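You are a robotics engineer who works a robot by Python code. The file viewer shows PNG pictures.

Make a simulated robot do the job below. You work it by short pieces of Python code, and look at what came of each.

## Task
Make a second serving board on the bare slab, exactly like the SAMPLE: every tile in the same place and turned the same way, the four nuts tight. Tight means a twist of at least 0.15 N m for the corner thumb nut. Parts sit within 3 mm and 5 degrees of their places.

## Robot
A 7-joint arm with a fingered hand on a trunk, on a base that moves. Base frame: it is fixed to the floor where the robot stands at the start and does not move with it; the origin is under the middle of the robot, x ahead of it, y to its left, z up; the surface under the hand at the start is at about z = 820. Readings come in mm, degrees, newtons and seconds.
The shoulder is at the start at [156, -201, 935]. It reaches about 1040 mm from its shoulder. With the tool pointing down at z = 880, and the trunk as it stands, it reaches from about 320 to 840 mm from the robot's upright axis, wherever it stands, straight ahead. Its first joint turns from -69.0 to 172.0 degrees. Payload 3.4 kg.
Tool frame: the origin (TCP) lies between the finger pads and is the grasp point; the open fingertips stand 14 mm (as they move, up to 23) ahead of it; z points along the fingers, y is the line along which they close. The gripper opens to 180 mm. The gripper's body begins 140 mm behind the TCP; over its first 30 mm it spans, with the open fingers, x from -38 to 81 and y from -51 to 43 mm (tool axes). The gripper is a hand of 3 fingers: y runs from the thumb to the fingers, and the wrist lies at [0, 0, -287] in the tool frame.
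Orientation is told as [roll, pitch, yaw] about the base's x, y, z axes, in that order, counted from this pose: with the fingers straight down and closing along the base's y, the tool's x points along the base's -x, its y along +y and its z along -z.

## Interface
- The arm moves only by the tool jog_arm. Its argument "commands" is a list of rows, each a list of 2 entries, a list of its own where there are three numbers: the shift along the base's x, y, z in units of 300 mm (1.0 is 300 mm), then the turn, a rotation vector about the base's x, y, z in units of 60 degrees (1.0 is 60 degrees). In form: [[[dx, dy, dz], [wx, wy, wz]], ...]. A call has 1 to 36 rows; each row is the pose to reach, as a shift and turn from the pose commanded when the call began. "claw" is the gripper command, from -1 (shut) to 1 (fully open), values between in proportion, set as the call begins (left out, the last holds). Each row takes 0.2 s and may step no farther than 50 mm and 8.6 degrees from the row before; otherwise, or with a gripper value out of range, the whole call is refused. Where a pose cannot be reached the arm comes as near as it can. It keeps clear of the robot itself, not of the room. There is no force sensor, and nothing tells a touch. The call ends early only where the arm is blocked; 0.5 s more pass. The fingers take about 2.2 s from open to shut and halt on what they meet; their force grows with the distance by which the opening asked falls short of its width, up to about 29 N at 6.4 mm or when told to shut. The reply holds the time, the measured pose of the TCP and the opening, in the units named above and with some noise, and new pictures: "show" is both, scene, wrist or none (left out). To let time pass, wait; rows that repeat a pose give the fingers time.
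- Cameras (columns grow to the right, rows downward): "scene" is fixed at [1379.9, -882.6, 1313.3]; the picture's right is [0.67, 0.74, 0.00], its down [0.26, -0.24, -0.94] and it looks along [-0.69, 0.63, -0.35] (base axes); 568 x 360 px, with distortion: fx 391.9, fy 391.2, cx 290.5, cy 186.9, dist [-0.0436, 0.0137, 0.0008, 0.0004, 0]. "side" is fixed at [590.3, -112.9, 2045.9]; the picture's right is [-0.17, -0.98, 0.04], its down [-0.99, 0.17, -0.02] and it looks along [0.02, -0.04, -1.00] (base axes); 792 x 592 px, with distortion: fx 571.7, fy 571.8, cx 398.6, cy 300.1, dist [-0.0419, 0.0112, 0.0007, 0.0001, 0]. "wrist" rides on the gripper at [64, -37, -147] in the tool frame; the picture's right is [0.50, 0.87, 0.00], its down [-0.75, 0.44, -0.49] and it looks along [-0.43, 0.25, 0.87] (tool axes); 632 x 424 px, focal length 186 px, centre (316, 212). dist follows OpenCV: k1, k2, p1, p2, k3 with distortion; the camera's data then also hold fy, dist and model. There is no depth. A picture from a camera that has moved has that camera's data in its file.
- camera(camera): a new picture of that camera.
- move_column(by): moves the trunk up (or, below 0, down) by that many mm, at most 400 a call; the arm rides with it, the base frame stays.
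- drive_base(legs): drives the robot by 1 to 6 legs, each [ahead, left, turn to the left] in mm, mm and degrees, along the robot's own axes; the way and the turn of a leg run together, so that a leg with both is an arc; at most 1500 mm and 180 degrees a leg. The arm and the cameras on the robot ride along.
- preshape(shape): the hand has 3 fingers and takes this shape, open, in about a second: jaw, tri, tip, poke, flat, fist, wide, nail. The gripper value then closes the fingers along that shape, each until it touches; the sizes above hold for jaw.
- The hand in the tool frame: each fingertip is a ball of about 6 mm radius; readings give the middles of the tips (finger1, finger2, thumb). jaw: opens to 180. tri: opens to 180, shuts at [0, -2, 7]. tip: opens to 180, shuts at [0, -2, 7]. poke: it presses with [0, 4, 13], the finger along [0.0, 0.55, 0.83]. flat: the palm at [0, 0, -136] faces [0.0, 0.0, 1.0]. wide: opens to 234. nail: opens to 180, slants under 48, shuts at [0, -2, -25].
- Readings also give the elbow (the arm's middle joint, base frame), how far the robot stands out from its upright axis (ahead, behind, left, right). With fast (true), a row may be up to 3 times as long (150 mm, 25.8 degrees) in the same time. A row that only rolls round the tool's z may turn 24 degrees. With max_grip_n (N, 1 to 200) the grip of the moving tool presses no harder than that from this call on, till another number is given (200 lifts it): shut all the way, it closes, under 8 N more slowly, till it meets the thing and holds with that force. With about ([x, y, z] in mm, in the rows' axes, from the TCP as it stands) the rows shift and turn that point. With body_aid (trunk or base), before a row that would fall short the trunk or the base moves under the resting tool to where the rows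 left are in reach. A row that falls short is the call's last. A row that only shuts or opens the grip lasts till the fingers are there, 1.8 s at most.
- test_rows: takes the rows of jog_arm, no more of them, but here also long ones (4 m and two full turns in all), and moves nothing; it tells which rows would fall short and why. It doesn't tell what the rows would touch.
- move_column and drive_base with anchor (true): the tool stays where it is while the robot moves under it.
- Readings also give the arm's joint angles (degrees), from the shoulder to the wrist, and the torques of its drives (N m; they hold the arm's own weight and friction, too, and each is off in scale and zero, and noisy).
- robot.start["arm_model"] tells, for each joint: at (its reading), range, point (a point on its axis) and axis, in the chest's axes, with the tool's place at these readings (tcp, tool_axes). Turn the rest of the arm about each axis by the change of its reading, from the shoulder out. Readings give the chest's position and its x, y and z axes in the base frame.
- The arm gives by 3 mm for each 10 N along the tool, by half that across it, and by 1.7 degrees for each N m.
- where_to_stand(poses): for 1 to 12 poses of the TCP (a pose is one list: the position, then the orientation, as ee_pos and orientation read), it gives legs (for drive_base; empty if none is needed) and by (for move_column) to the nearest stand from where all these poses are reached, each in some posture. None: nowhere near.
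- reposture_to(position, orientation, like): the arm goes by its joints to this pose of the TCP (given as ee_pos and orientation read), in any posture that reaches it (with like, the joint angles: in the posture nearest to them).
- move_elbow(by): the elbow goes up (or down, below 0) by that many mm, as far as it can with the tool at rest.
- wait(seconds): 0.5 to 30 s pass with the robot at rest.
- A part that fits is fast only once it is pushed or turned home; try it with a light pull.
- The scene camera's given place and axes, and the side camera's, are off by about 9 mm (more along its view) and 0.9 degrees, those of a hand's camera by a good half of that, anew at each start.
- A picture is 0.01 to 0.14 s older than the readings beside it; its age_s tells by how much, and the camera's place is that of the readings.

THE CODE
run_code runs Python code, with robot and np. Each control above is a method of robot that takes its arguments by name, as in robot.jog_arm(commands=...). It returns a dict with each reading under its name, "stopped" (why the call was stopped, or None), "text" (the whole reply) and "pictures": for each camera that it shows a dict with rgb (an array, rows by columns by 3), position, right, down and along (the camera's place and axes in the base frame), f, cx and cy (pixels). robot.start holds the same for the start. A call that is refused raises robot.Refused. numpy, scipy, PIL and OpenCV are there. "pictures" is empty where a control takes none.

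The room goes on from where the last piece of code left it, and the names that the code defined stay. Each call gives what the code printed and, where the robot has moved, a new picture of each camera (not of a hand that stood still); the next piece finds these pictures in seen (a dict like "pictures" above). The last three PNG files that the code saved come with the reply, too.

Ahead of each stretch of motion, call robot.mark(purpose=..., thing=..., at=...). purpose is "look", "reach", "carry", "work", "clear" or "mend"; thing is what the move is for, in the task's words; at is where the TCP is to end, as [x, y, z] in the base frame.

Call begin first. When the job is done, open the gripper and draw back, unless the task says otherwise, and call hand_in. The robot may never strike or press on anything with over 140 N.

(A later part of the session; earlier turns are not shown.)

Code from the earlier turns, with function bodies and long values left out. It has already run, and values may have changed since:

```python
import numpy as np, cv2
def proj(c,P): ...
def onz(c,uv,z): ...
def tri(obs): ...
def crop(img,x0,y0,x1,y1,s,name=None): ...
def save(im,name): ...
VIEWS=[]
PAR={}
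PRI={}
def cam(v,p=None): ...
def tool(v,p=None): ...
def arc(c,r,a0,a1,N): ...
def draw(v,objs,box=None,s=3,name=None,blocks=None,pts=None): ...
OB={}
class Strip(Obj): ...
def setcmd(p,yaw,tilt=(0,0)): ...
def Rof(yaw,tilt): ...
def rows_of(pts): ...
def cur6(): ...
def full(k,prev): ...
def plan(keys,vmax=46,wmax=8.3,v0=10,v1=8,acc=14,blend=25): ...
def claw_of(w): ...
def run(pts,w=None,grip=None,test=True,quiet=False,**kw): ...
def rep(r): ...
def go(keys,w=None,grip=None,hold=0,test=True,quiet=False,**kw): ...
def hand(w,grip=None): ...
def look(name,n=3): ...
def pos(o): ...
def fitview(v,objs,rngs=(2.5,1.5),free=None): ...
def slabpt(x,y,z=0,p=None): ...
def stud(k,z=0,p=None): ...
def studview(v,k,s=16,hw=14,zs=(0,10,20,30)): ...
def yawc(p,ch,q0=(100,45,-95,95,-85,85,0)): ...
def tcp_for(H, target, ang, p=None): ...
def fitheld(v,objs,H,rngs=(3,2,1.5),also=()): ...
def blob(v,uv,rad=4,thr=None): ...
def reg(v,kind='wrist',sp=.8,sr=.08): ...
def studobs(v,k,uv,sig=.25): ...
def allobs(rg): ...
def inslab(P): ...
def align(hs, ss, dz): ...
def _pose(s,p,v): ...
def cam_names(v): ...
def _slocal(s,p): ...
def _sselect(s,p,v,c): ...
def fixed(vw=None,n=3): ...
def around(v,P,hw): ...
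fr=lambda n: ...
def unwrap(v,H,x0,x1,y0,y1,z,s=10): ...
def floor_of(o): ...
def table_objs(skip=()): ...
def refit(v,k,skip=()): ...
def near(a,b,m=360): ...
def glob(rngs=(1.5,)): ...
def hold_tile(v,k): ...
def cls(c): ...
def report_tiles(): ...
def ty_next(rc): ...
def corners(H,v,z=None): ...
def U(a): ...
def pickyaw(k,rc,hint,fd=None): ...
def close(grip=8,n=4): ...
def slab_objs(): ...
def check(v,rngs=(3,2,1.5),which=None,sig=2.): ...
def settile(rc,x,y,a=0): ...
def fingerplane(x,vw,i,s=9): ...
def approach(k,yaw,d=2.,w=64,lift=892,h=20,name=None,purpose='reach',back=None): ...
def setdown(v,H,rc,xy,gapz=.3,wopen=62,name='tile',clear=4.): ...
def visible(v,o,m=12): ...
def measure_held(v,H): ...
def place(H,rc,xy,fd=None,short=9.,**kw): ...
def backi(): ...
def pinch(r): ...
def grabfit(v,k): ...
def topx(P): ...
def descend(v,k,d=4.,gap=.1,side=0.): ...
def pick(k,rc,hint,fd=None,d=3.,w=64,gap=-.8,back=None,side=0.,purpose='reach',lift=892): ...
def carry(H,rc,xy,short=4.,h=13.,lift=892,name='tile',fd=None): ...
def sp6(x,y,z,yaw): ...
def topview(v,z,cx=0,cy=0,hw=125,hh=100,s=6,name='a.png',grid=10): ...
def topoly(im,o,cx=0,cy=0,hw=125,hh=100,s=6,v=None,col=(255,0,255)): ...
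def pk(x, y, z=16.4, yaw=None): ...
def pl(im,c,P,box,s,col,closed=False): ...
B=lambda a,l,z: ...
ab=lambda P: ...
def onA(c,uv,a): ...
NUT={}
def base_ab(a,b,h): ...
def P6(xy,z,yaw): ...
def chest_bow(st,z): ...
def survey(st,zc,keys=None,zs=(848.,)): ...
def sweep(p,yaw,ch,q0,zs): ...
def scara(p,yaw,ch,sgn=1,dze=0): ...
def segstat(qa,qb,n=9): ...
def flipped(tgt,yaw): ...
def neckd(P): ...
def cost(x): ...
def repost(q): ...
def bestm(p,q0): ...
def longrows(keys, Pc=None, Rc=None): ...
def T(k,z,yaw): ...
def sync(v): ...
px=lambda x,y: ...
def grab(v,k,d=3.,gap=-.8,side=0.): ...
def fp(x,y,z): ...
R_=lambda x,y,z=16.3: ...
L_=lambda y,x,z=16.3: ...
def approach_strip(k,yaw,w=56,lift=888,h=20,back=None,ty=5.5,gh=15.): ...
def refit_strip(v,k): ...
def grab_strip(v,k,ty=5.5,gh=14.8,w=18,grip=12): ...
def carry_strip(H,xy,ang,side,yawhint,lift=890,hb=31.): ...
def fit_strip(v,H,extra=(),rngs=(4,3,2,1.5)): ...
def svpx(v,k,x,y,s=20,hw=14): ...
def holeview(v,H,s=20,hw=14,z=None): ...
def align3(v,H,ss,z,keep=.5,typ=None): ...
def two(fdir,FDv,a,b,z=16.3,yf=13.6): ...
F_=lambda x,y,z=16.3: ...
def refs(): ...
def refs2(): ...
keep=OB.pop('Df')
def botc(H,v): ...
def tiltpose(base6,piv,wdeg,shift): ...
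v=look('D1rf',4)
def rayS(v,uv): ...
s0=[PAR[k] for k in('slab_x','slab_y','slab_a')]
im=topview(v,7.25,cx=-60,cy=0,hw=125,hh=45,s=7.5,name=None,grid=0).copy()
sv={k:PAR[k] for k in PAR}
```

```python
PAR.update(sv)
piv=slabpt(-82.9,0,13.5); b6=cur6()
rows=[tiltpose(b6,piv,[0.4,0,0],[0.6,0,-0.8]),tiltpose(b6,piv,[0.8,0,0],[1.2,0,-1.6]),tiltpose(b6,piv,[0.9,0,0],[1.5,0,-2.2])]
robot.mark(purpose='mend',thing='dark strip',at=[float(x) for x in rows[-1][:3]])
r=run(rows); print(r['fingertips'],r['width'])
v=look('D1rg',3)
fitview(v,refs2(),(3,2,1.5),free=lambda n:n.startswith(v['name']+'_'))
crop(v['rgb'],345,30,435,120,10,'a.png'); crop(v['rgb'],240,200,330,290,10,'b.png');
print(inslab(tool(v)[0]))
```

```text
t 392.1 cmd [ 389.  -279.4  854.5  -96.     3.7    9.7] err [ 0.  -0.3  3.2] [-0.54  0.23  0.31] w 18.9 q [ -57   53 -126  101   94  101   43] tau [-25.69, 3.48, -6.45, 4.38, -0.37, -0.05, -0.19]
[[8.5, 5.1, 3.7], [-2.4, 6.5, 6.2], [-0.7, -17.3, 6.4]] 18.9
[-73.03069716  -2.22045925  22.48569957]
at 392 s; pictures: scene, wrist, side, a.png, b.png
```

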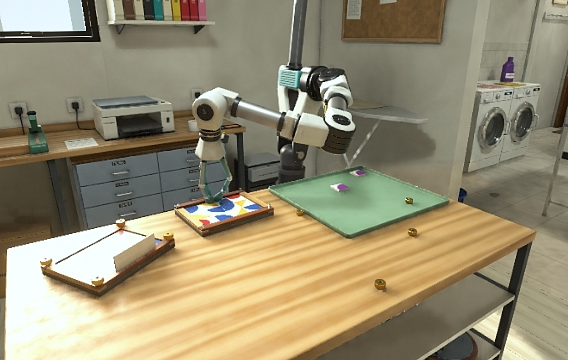

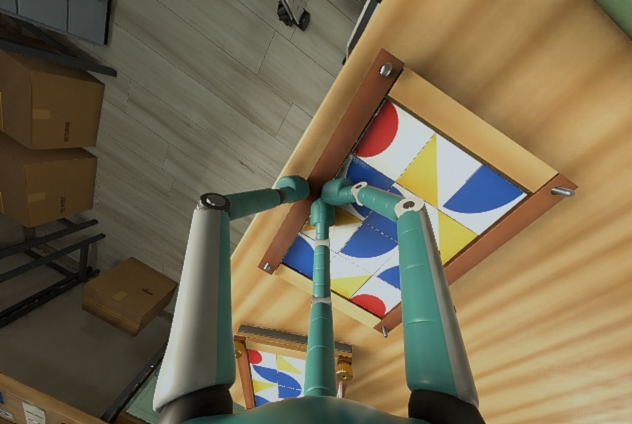

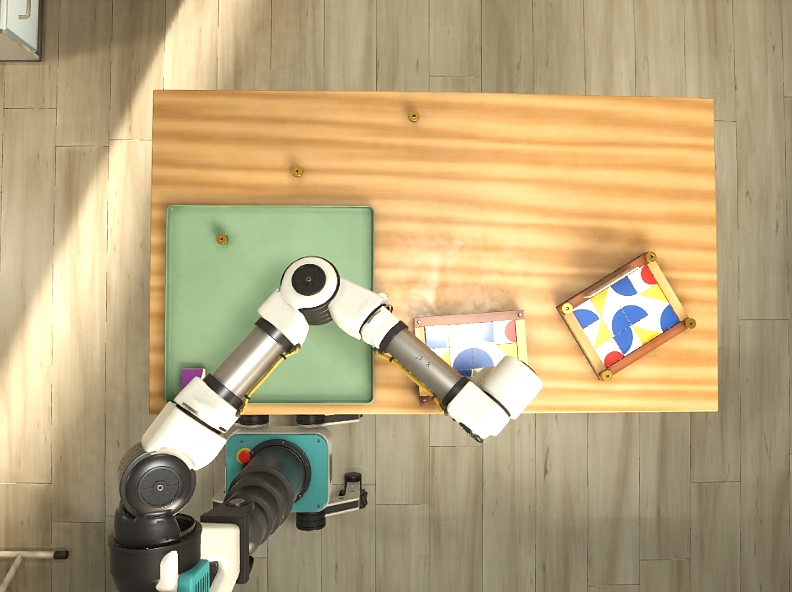

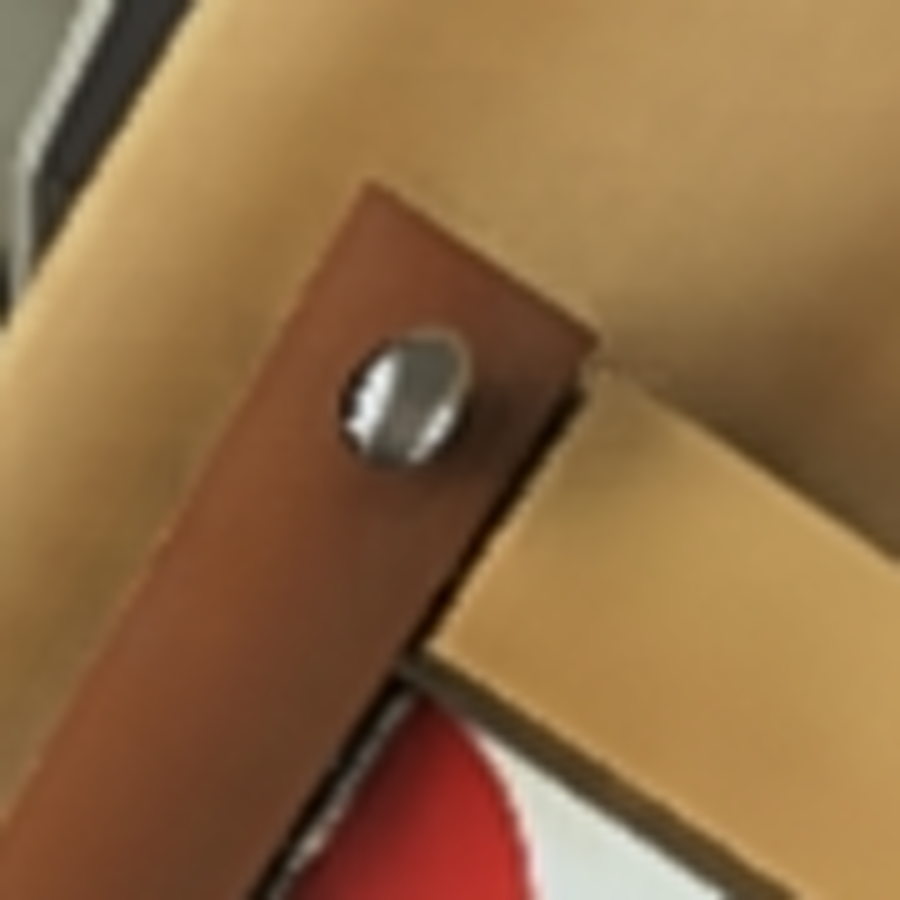

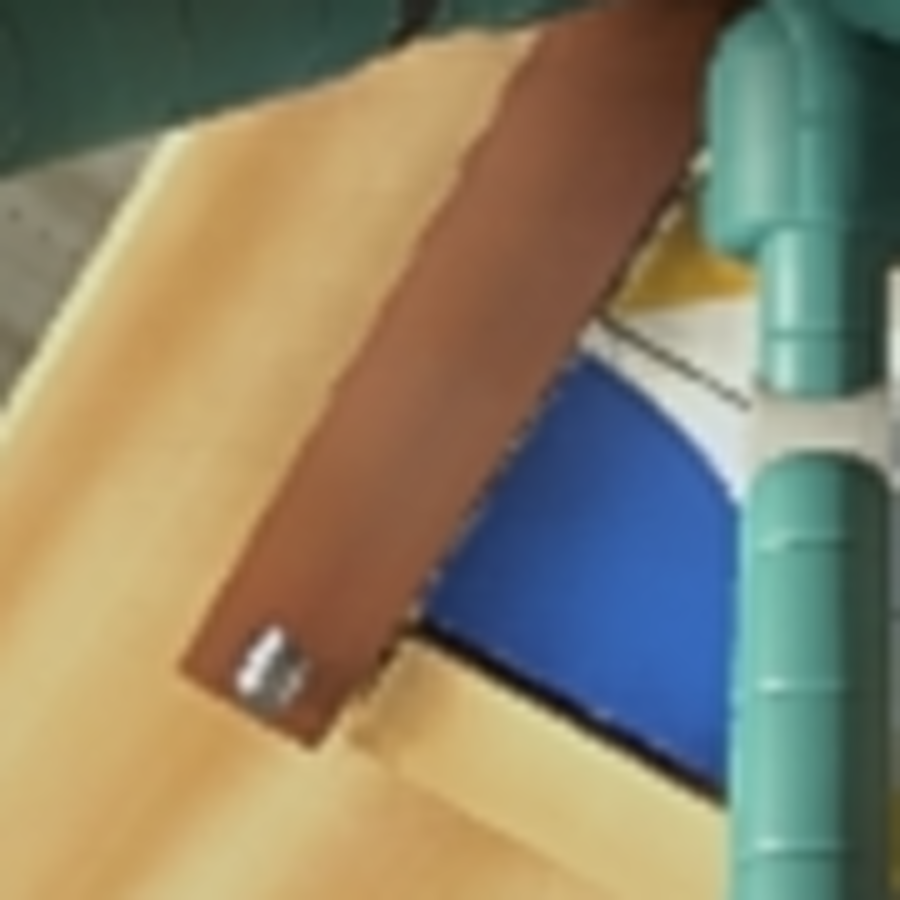

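```python
def endz(v,pts,yy=116.8):
    for nm,uv in pts:
        a,d=rayS(v,uv); z=(np.sign(a[1])*yy-a[1])/d[1]; print(nm,(a+d*z).round(2))
endz(v,[('LO',(381.5,47.4)),('LI',(404.5,63.4)),('RO',(257.5,266.2)),('RI',(271.0,274.6))])
print(v['r']['ee_pos'],v['r']['fingertips'])
tp,tR=tool(v)
for f in v['r']['fingertips']: print(inslab(tp+tR@np.array(f)).round(2))
sc=robot.camera(camera='scene')['pictures']['scene']; crop(sc['rgb'],165,160,290,245,12,'c.png');
crop(v['rgb'],260,150,380,250,10,'a.png');
```

```text
LO [-92.88 116.8   13.7 ]
LI [-73.5  116.8   13.76]
RO [ -92.95 -116.8    13.27]
RI [ -73.85 -116.8    14.53]
[389.0, -279.7, 857.7] [[8.5, 5.1, 3.7], [-2.4, 6.5, 6.2], [-0.7, -17.3, 6.4]]
[-68.61   6.41  18.25]
[-67.76  -4.39  15.14]
[-91.2   -2.66  19.26]
at 392 s; pictures: c.png, a.png
```

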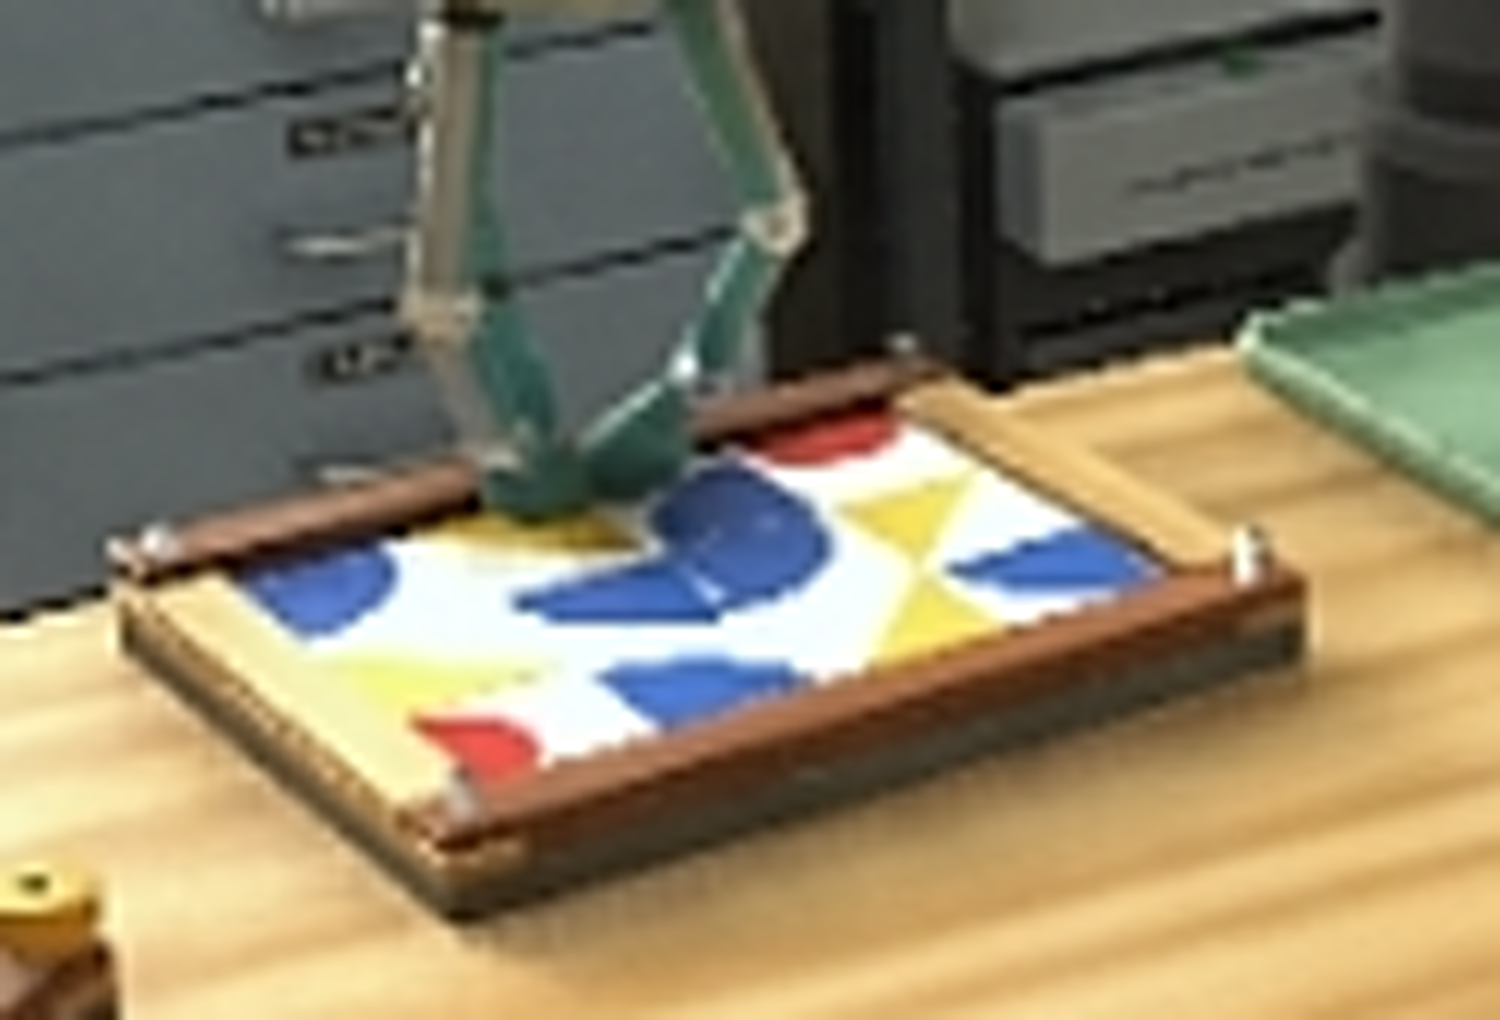

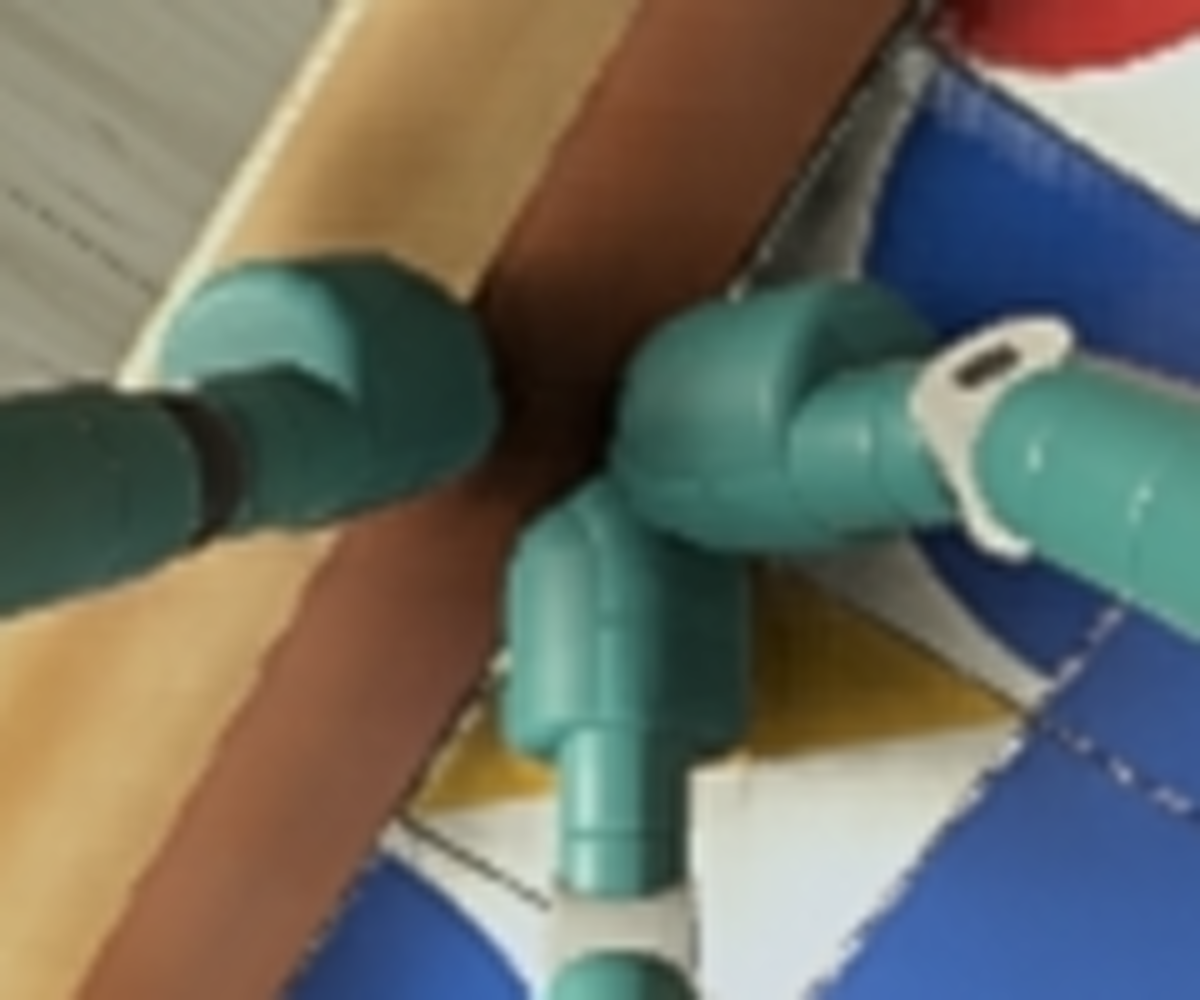

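```python
b6=cur6()
tgt=sp6(-82.66,0,42,-96)
robot.mark(purpose='clear',thing='dark strip',at=[float(x) for x in tgt[:3]])
rows=[b6+[0,0,2.5,0,0,0],b6+[-0.3,0,6,0,-0.3,-1],b6+[-2,0,11,0,-1.3,-3.5],b6+[-5,0.5,16,0,-2.6,-7],tgt]
r=run(rows,w=32); print(r['fingertips'],r['width'])
v=look('D1rh',4)
OB['Df']=keep
fitview(v,refs2(),(3,2,1.5),free=lambda n:n.startswith(v['name']+'_'))
draw(v,refs2(),box=[230,20,560,330],s=5,name='a.png')
sc=robot.camera(camera='scene')['pictures']['scene']; crop(sc['rgb'],165,160,290,245,12,'c.png');
```

```text
t 393.7 cmd [ 380.6 -277.   875.7  -96.     0.     0. ] err [-0.2  0.4 -0.7] [-0.47  0.35  0.1 ] w 31.5 q [ -61   50 -122  106  101  107   36] tau [-30.16, 3.77, -7.92, 4.31, 0.78, 0.18, -0.27]
[[19.7, 10.8, 7.2], [-19.9, 11.0, 7.3], [-0.3, -21.6, 8.3]] 31.5
at 394 s; pictures: scene, wrist, side, a.png, c.png
```

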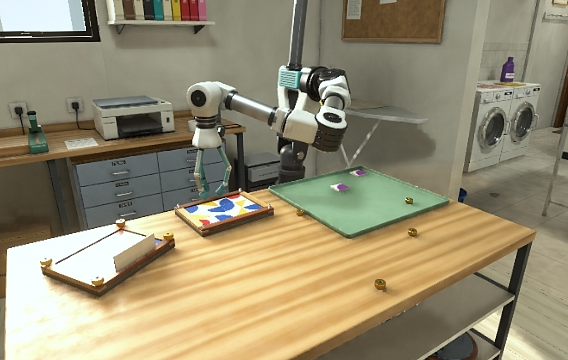

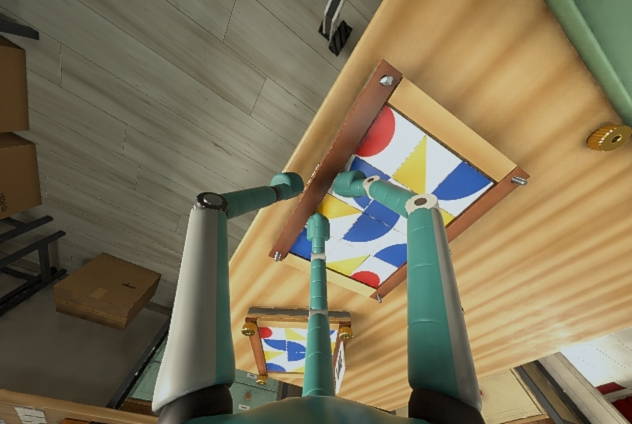

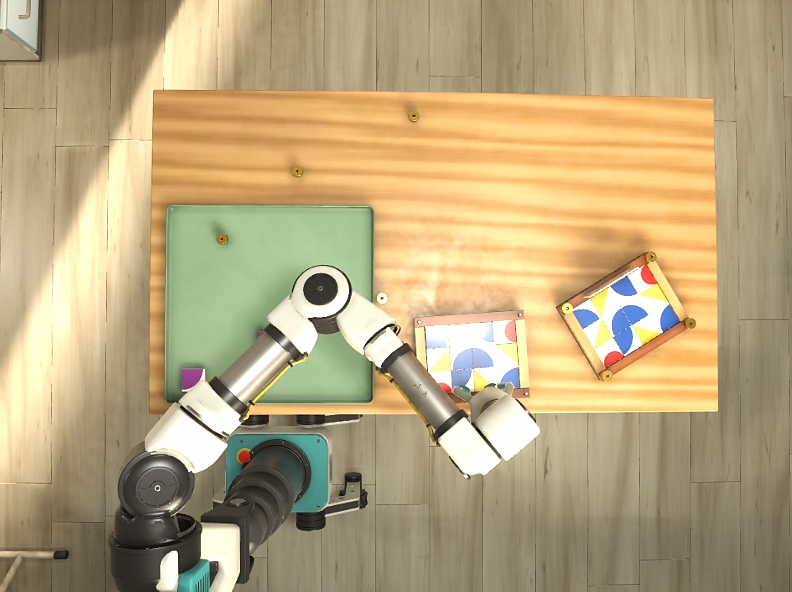

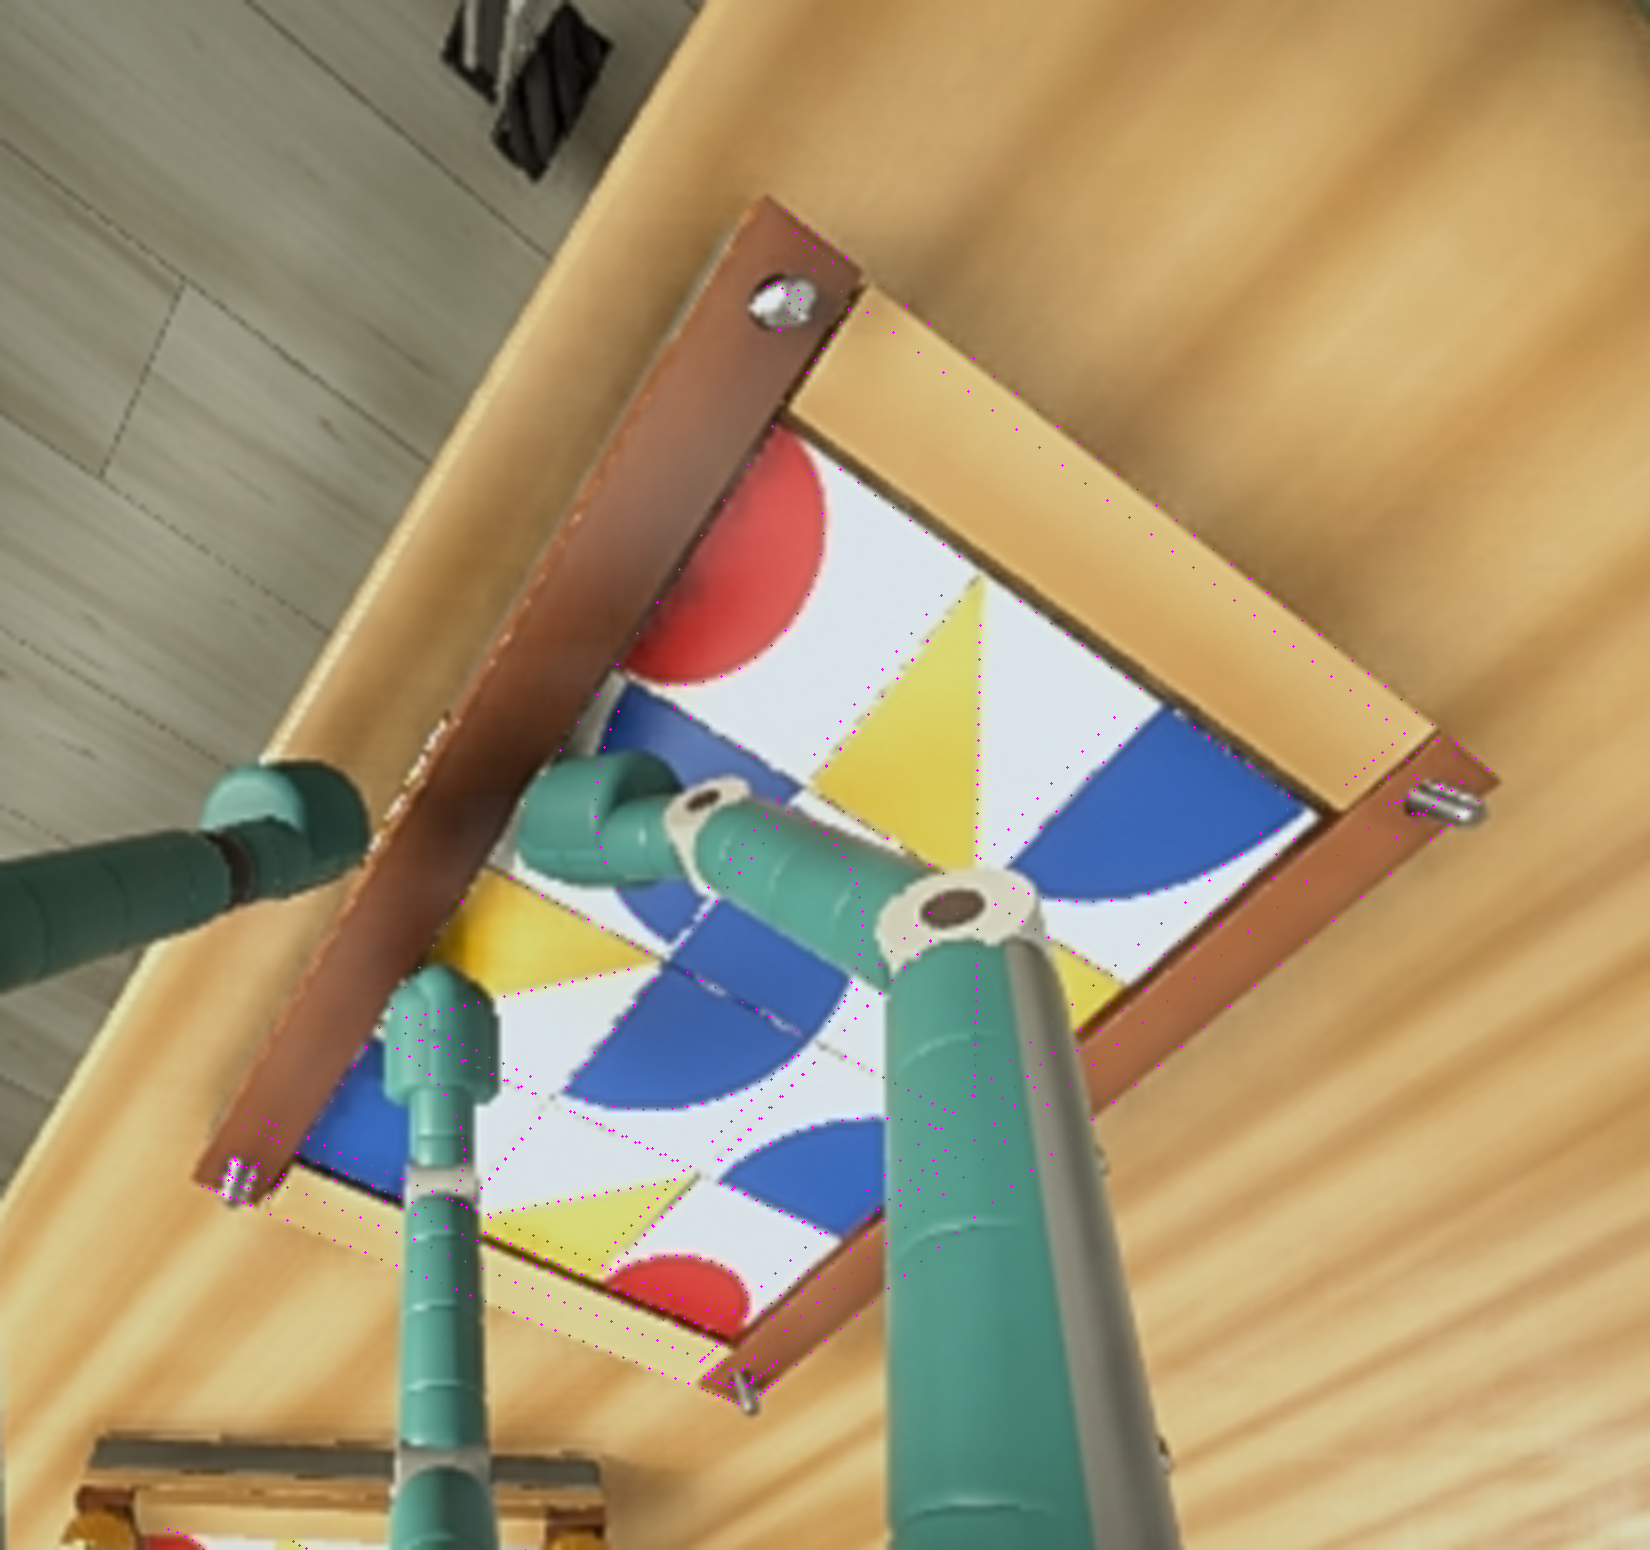

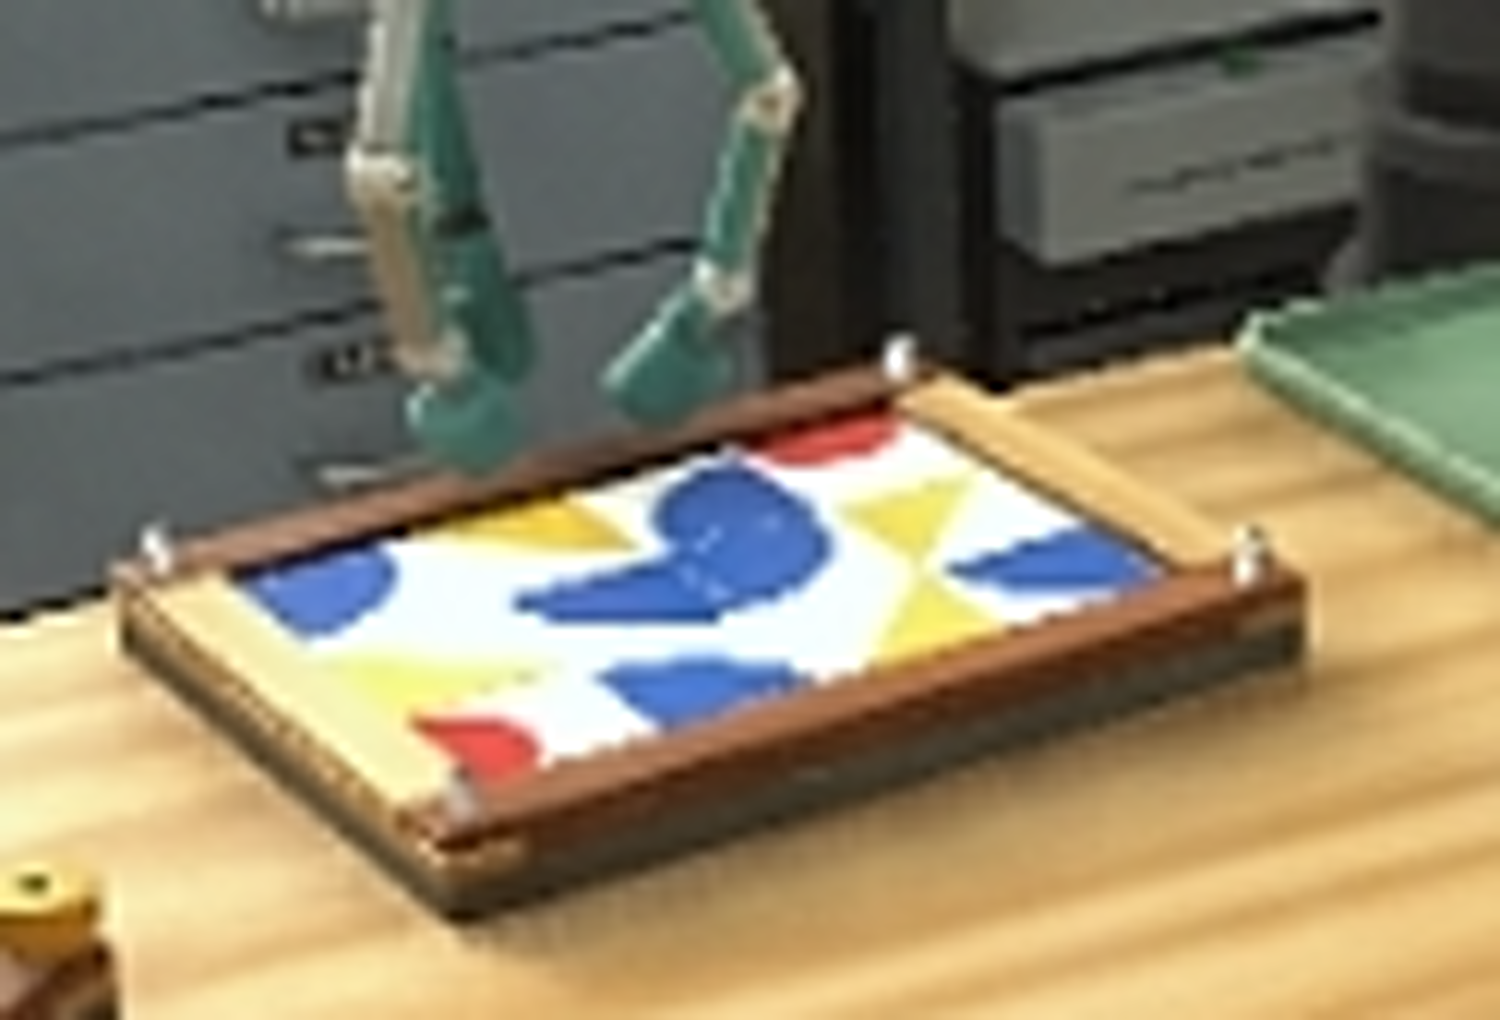

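```python
endz(v,[('LO',(382.5,58.5)),('LI',(401.9,73.9)),('RO',(267.9,254.7)),('RI',(281.1,260.3))])
print(NUT); print(len(VIEWS), type(VIEWS))
vs=VIEWS if isinstance(VIEWS,list) else list(VIEWS.values())
res=[]
for x in vs:
    if x.get('kind')!='wrist' and x['rgb'].shape[1]!=632: continue
    c=cam(x)
    for n,p in NUT.items():
        P=np.r_[p[:2],830]; d=P-c['position']
        if d@c['along']<40: continue
        u=proj(c,P)
        if 15<u[0]<617 and 15<u[1]<409: res.append((n,round(float(d@c['along'])),round(float(np.linalg.norm(d))),x['name'],u.round().tolist(),round(float(np.degrees(np.arcsin(-d[2]/np.linalg.norm(d)))))))
for n in NUT:
    print(n,sorted([r_ for r_ in res if r_[0]==n],key=lambda r_:r_[1]*r_[2])[:10])
```

```text
LO [-93.74 116.8   11.26]
LI [-74.43 116.8   11.3 ]
RO [ -93.12 -116.8     8.99]
RI [ -73.81 -116.8     9.37]
{'n4': array([ 618.57016794, -118.80135076,  833.        ]), 'n3': array([797.66230661, 193.16535223, 837.        ]), 'n2': array([914.93446249,  13.44938187, 833.        ]), 'n1': array([ 993.11109574, -252.11749678,  833.        ])}
118 <class 'list'>
n4 [('n4', 149, 187, 'R2dn75', [192.0, 142.0], 57), ('n4', 149, 187, 'R2gr76', [193.0, 143.0], 57), ('n4', 166, 204, 'R2pre74', [206.0, 136.0], 59), ('n4', 134, 267, 'L2pre1', [569.0, 15.0], 45), ('n4', 199, 224, 'Y3gr24', [410.0, 235.0], 46), ('n4', 200, 225, 'Y3dn23', [410.0, 235.0], 46), ('n4', 184, 250, 'Y1h91', [482.0, 173.0], 46), ('n4', 208, 232, 'Y3l25', [405.0, 230.0], 48), ('n4', 169, 287, 'B6gr54', [569.0, 184.0], 34), ('n4', 213, 236, 'Y3pre22', [404.0, 224.0], 49)]
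n3 [('n3', 152, 163, 'D2gr123', [291.0, 145.0], 77), ('n3', 171, 184, 'D2pre120', [296.0, 141.0], 79), ('n3', 176, 189, 'Y2gr16', [385.0, 196.0], 58), ('n3', 145, 240, 'B1gr96', [551.0, 140.0], 40), ('n3', 145, 241, 'B1dn95', [551.0, 140.0], 41), ('n3', 185, 198, 'Y2l19', [383.0, 192.0], 60), ('n3', 192, 196, 'Y2gr46', [351.0, 223.0], 55), ('n3', 162, 237, 'L2dn2', [123.0, 162.0], 42), ('n3', 164, 238, 'L2gr3', [125.0, 163.0], 42), ('n3', 192, 205, 'Y2pre15', [379.0, 187.0], 61)]
n2 [('n2', 128, 159, 'B1gr96', [275.0, 79.0], 78), ('n2', 129, 160, 'B1dn95', [276.0, 80.0], 78), ('n2', 145, 179, 'B1pre94', [281.0, 82.0], 79), ('n2', 182, 217, 'L1gr111', [436.0, 220.0], 46), ('n2', 184, 219, 'L1gr110', [436.0, 219.0], 46), ('n2', 200, 231, 'L1pre109', [424.0, 209.0], 49), ('n2', 258, 288, 'D2gr123', [337.0, 302.0], 33), ('n2', 275, 301, 'D2pre120', [336.0, 290.0], 37), ('n2', 254, 352, 'Y2gr46', [470.0, 300.0], 27), ('n2', 269, 360, 'Y2pre45', [463.0, 288.0], 30)]
n1 [('n1', 151, 220, 'L1gr111', [131.0, 146.0], 45), ('n1', 153, 221, 'L1gr110', [134.0, 145.0], 45), ('n1', 169, 235, 'L1pre109', [149.0, 141.0], 48), ('n1', 263, 495, 'D2h124', [607.0, 267.0], 23), ('n1', 264, 510, 'D2h127', [616.0, 276.0], 22), ('n1', 274, 494, 'p0198', [50.0, 295.0], 20), ('n1', 372, 554, 'Y1h91', [461.0, 356.0], 19), ('n1', 398, 539, 'D2gr123', [323.0, 381.0], 17), ('n1', 363, 611, 'Y2gr46', [510.0, 371.0], 15), ('n1', 414, 546, 'D2pre120', [321.0, 371.0], 19)]
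at 394 s; pictures: none, as the robot has not moved
```

```python
VN={x['name']:x for x in vs}
def nutcrop(x,P,hw=18,s=12):
    u=proj(cam(x),P); b=[int(u[0])-hw,int(u[1])-hw,int(u[0])+hw,int(u[1])+hw]
    img=np.pad(x['rgb'],((40,40),(40,40),(0,0)))
    return cv2.resize(img[b[1]+40:b[3]+40,b[0]+40:b[2]+40],None,fx=s,fy=s,interpolation=cv2.INTER_CUBIC),b
L=[('n4','R2dn75'),('n4','Y3gr24'),('n4','B6gr54'),('n3','D2gr123'),('n3','Y2gr16'),('n3','B1gr96'),('n2','B1gr96'),('n2','L1gr111'),('n1','L1gr111')]
ims=[nutcrop(VN[b],np.r_[NUT[a][:2],NUT[a][2]-4],26,11)[0] for a,b in L]
save(np.vstack([np.hstack(ims[i:i+3]) for i in(0,3,6)]),'a.png')
```

```text
at 394 s; pictures: a.png
```

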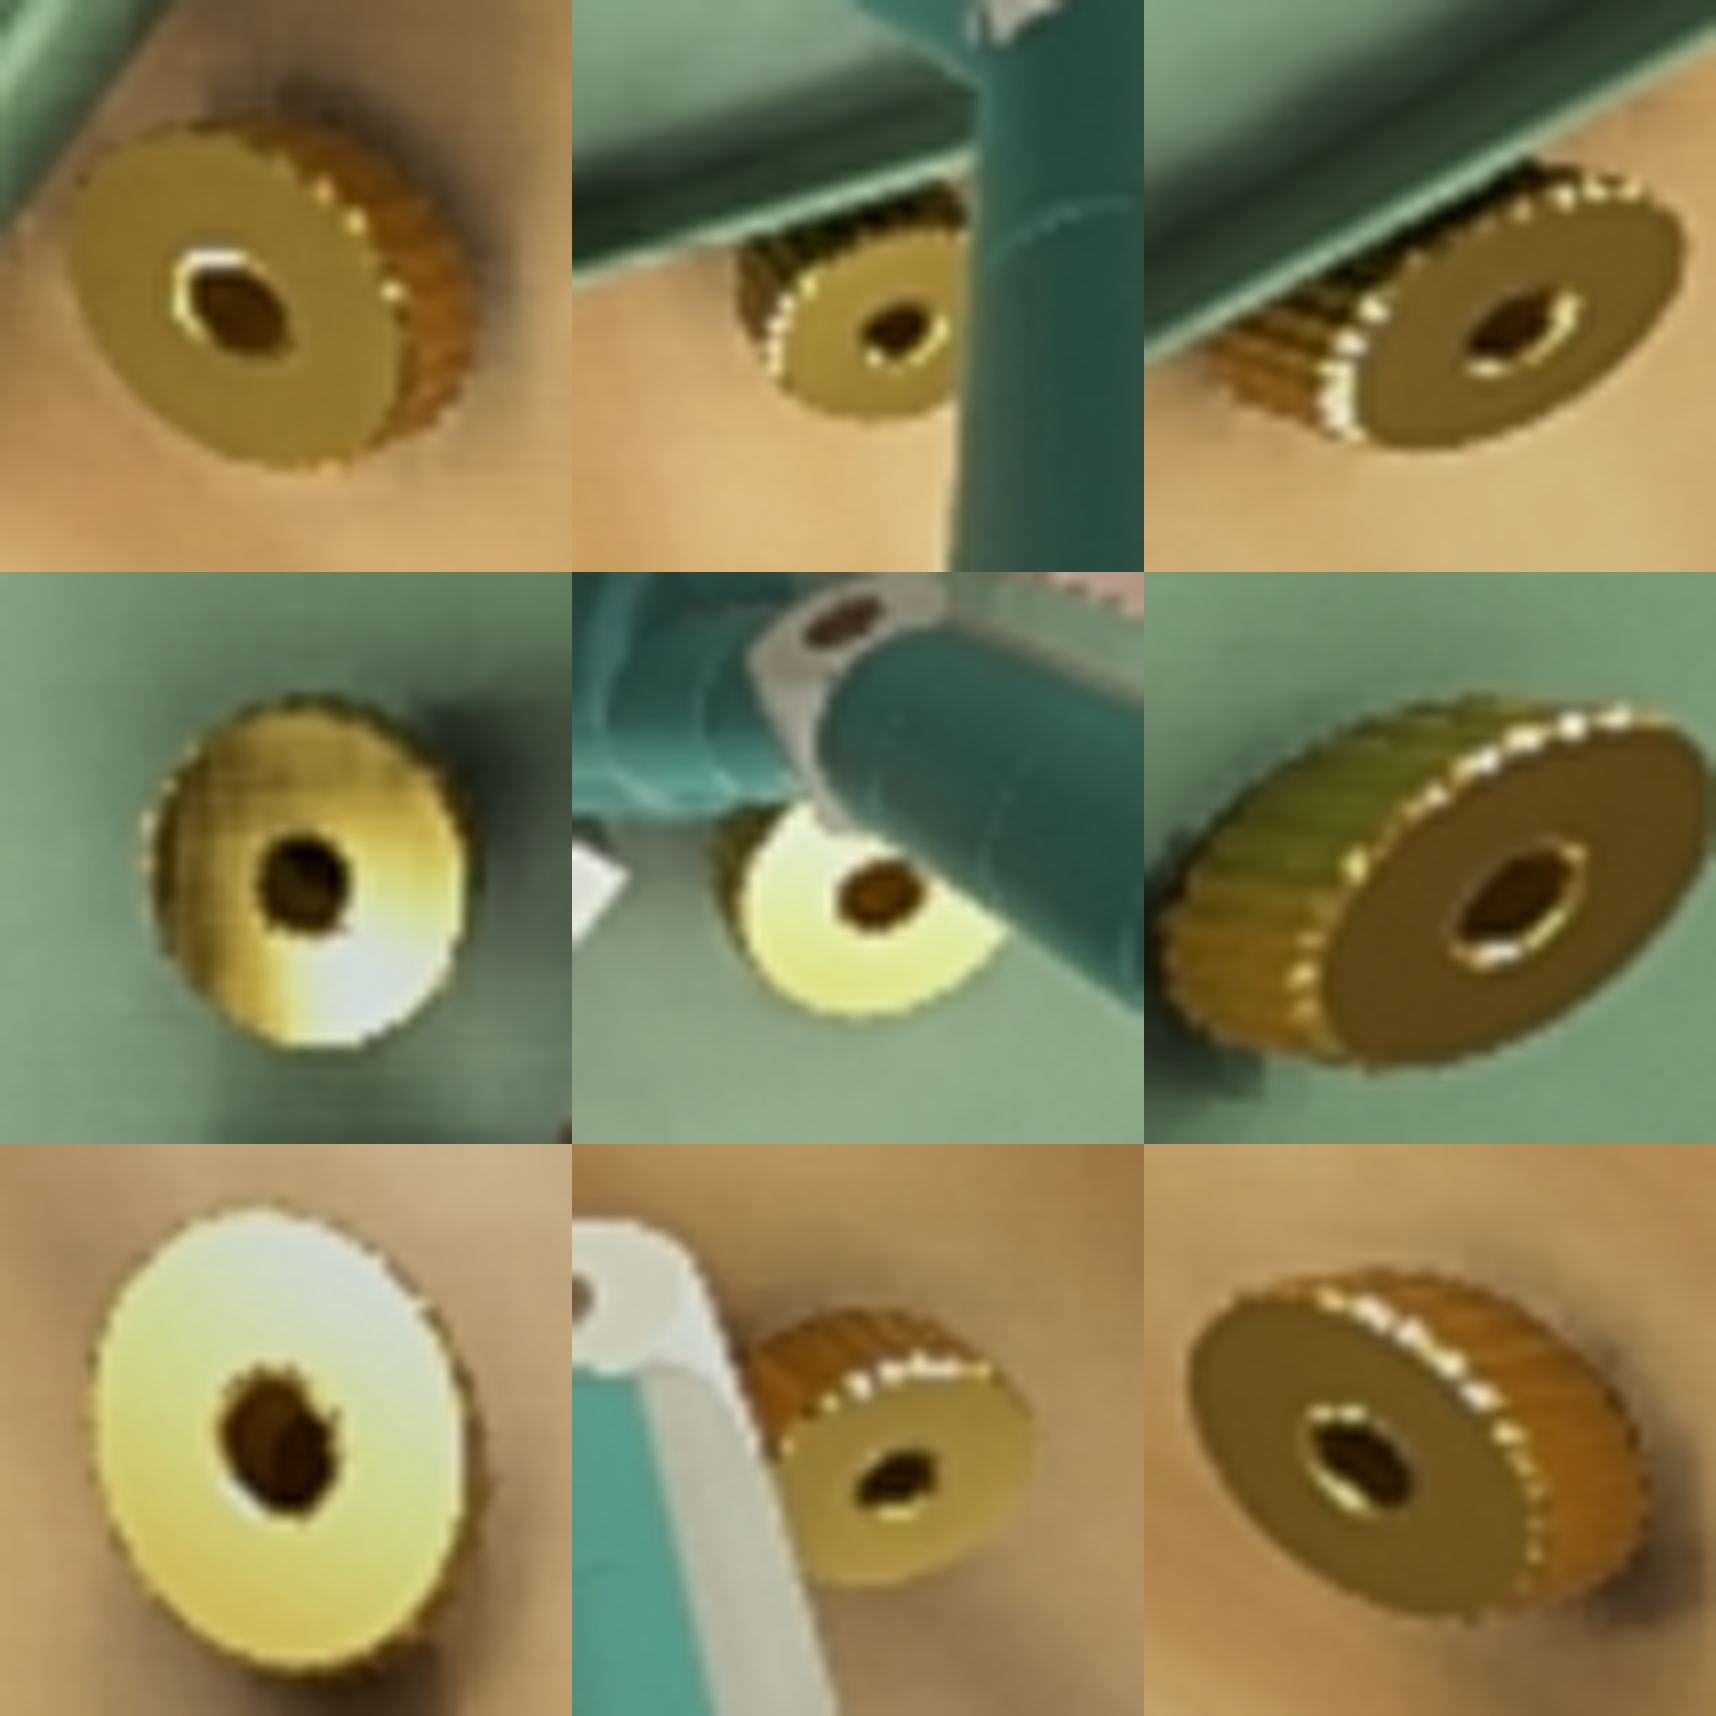

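```python
cs=[(232,304),(328,333),(374,327),(305,313),(310,324),(374,331),(279,297),(325,338),(214,314)]
ob={}
for (a,b),c_ in zip(L,cs):
    _,bx=nutcrop(VN[b],np.r_[NUT[a][:2],NUT[a][2]-4],26,11); uv=(np.array(c_)+.5)/11-.5+bx[:2]; ob.setdefault(a,[]).append((cam(VN[b]),uv))
NP={}
for a in('n4','n3','n2'):
    t=tri(ob[a]); print(a,t); NP[a]=np.array(t[0] if isinstance(t,tuple) else t)
NP['n1']=onz(ob['n1'][0][0],ob['n1'][0][1],(NP['n4'][2]+NP['n2'][2])/2); print(NP)
def nutdraw(x,P,z0,R=12.,hw=26,s=11,Pc=None):
    im,b=nutcrop(x,P-[0,0,4] if Pc is None else Pc,hw,s); im=im.copy()
    for z,rr,col in((P[2],R,(255,0,255)),(P[2],3.,(255,0,0)),(z0,R,(0,0,255))):
        pl(im,cam(x),arc(np.r_[P[:2],z],rr,0,360,49)[0],b,s,col,True)
    return im
ims=[nutdraw(VN[b],NP[a],823.95 if a=='n3' else 820) for a,b in L]
save(np.vstack([np.hstack(ims[i:i+3]) for i in(0,3,6)]),'a.png')
```

```text
n4 [ 618.56042504 -118.18897798  835.15796096]
n3 [798.5332195  194.01740328 838.31362959]
n2 [915.70211087  13.92964554 834.35013675]
{'n4': array([ 618.56042504, -118.18897798,  835.15796096]), 'n3': array([798.5332195 , 194.01740328, 838.31362959]), 'n2': array([915.70211087,  13.92964554, 834.35013675]), 'n1': array([ 993.37258543, -252.72075205,  834.75404885])}
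at 394 s; pictures: a.png
```

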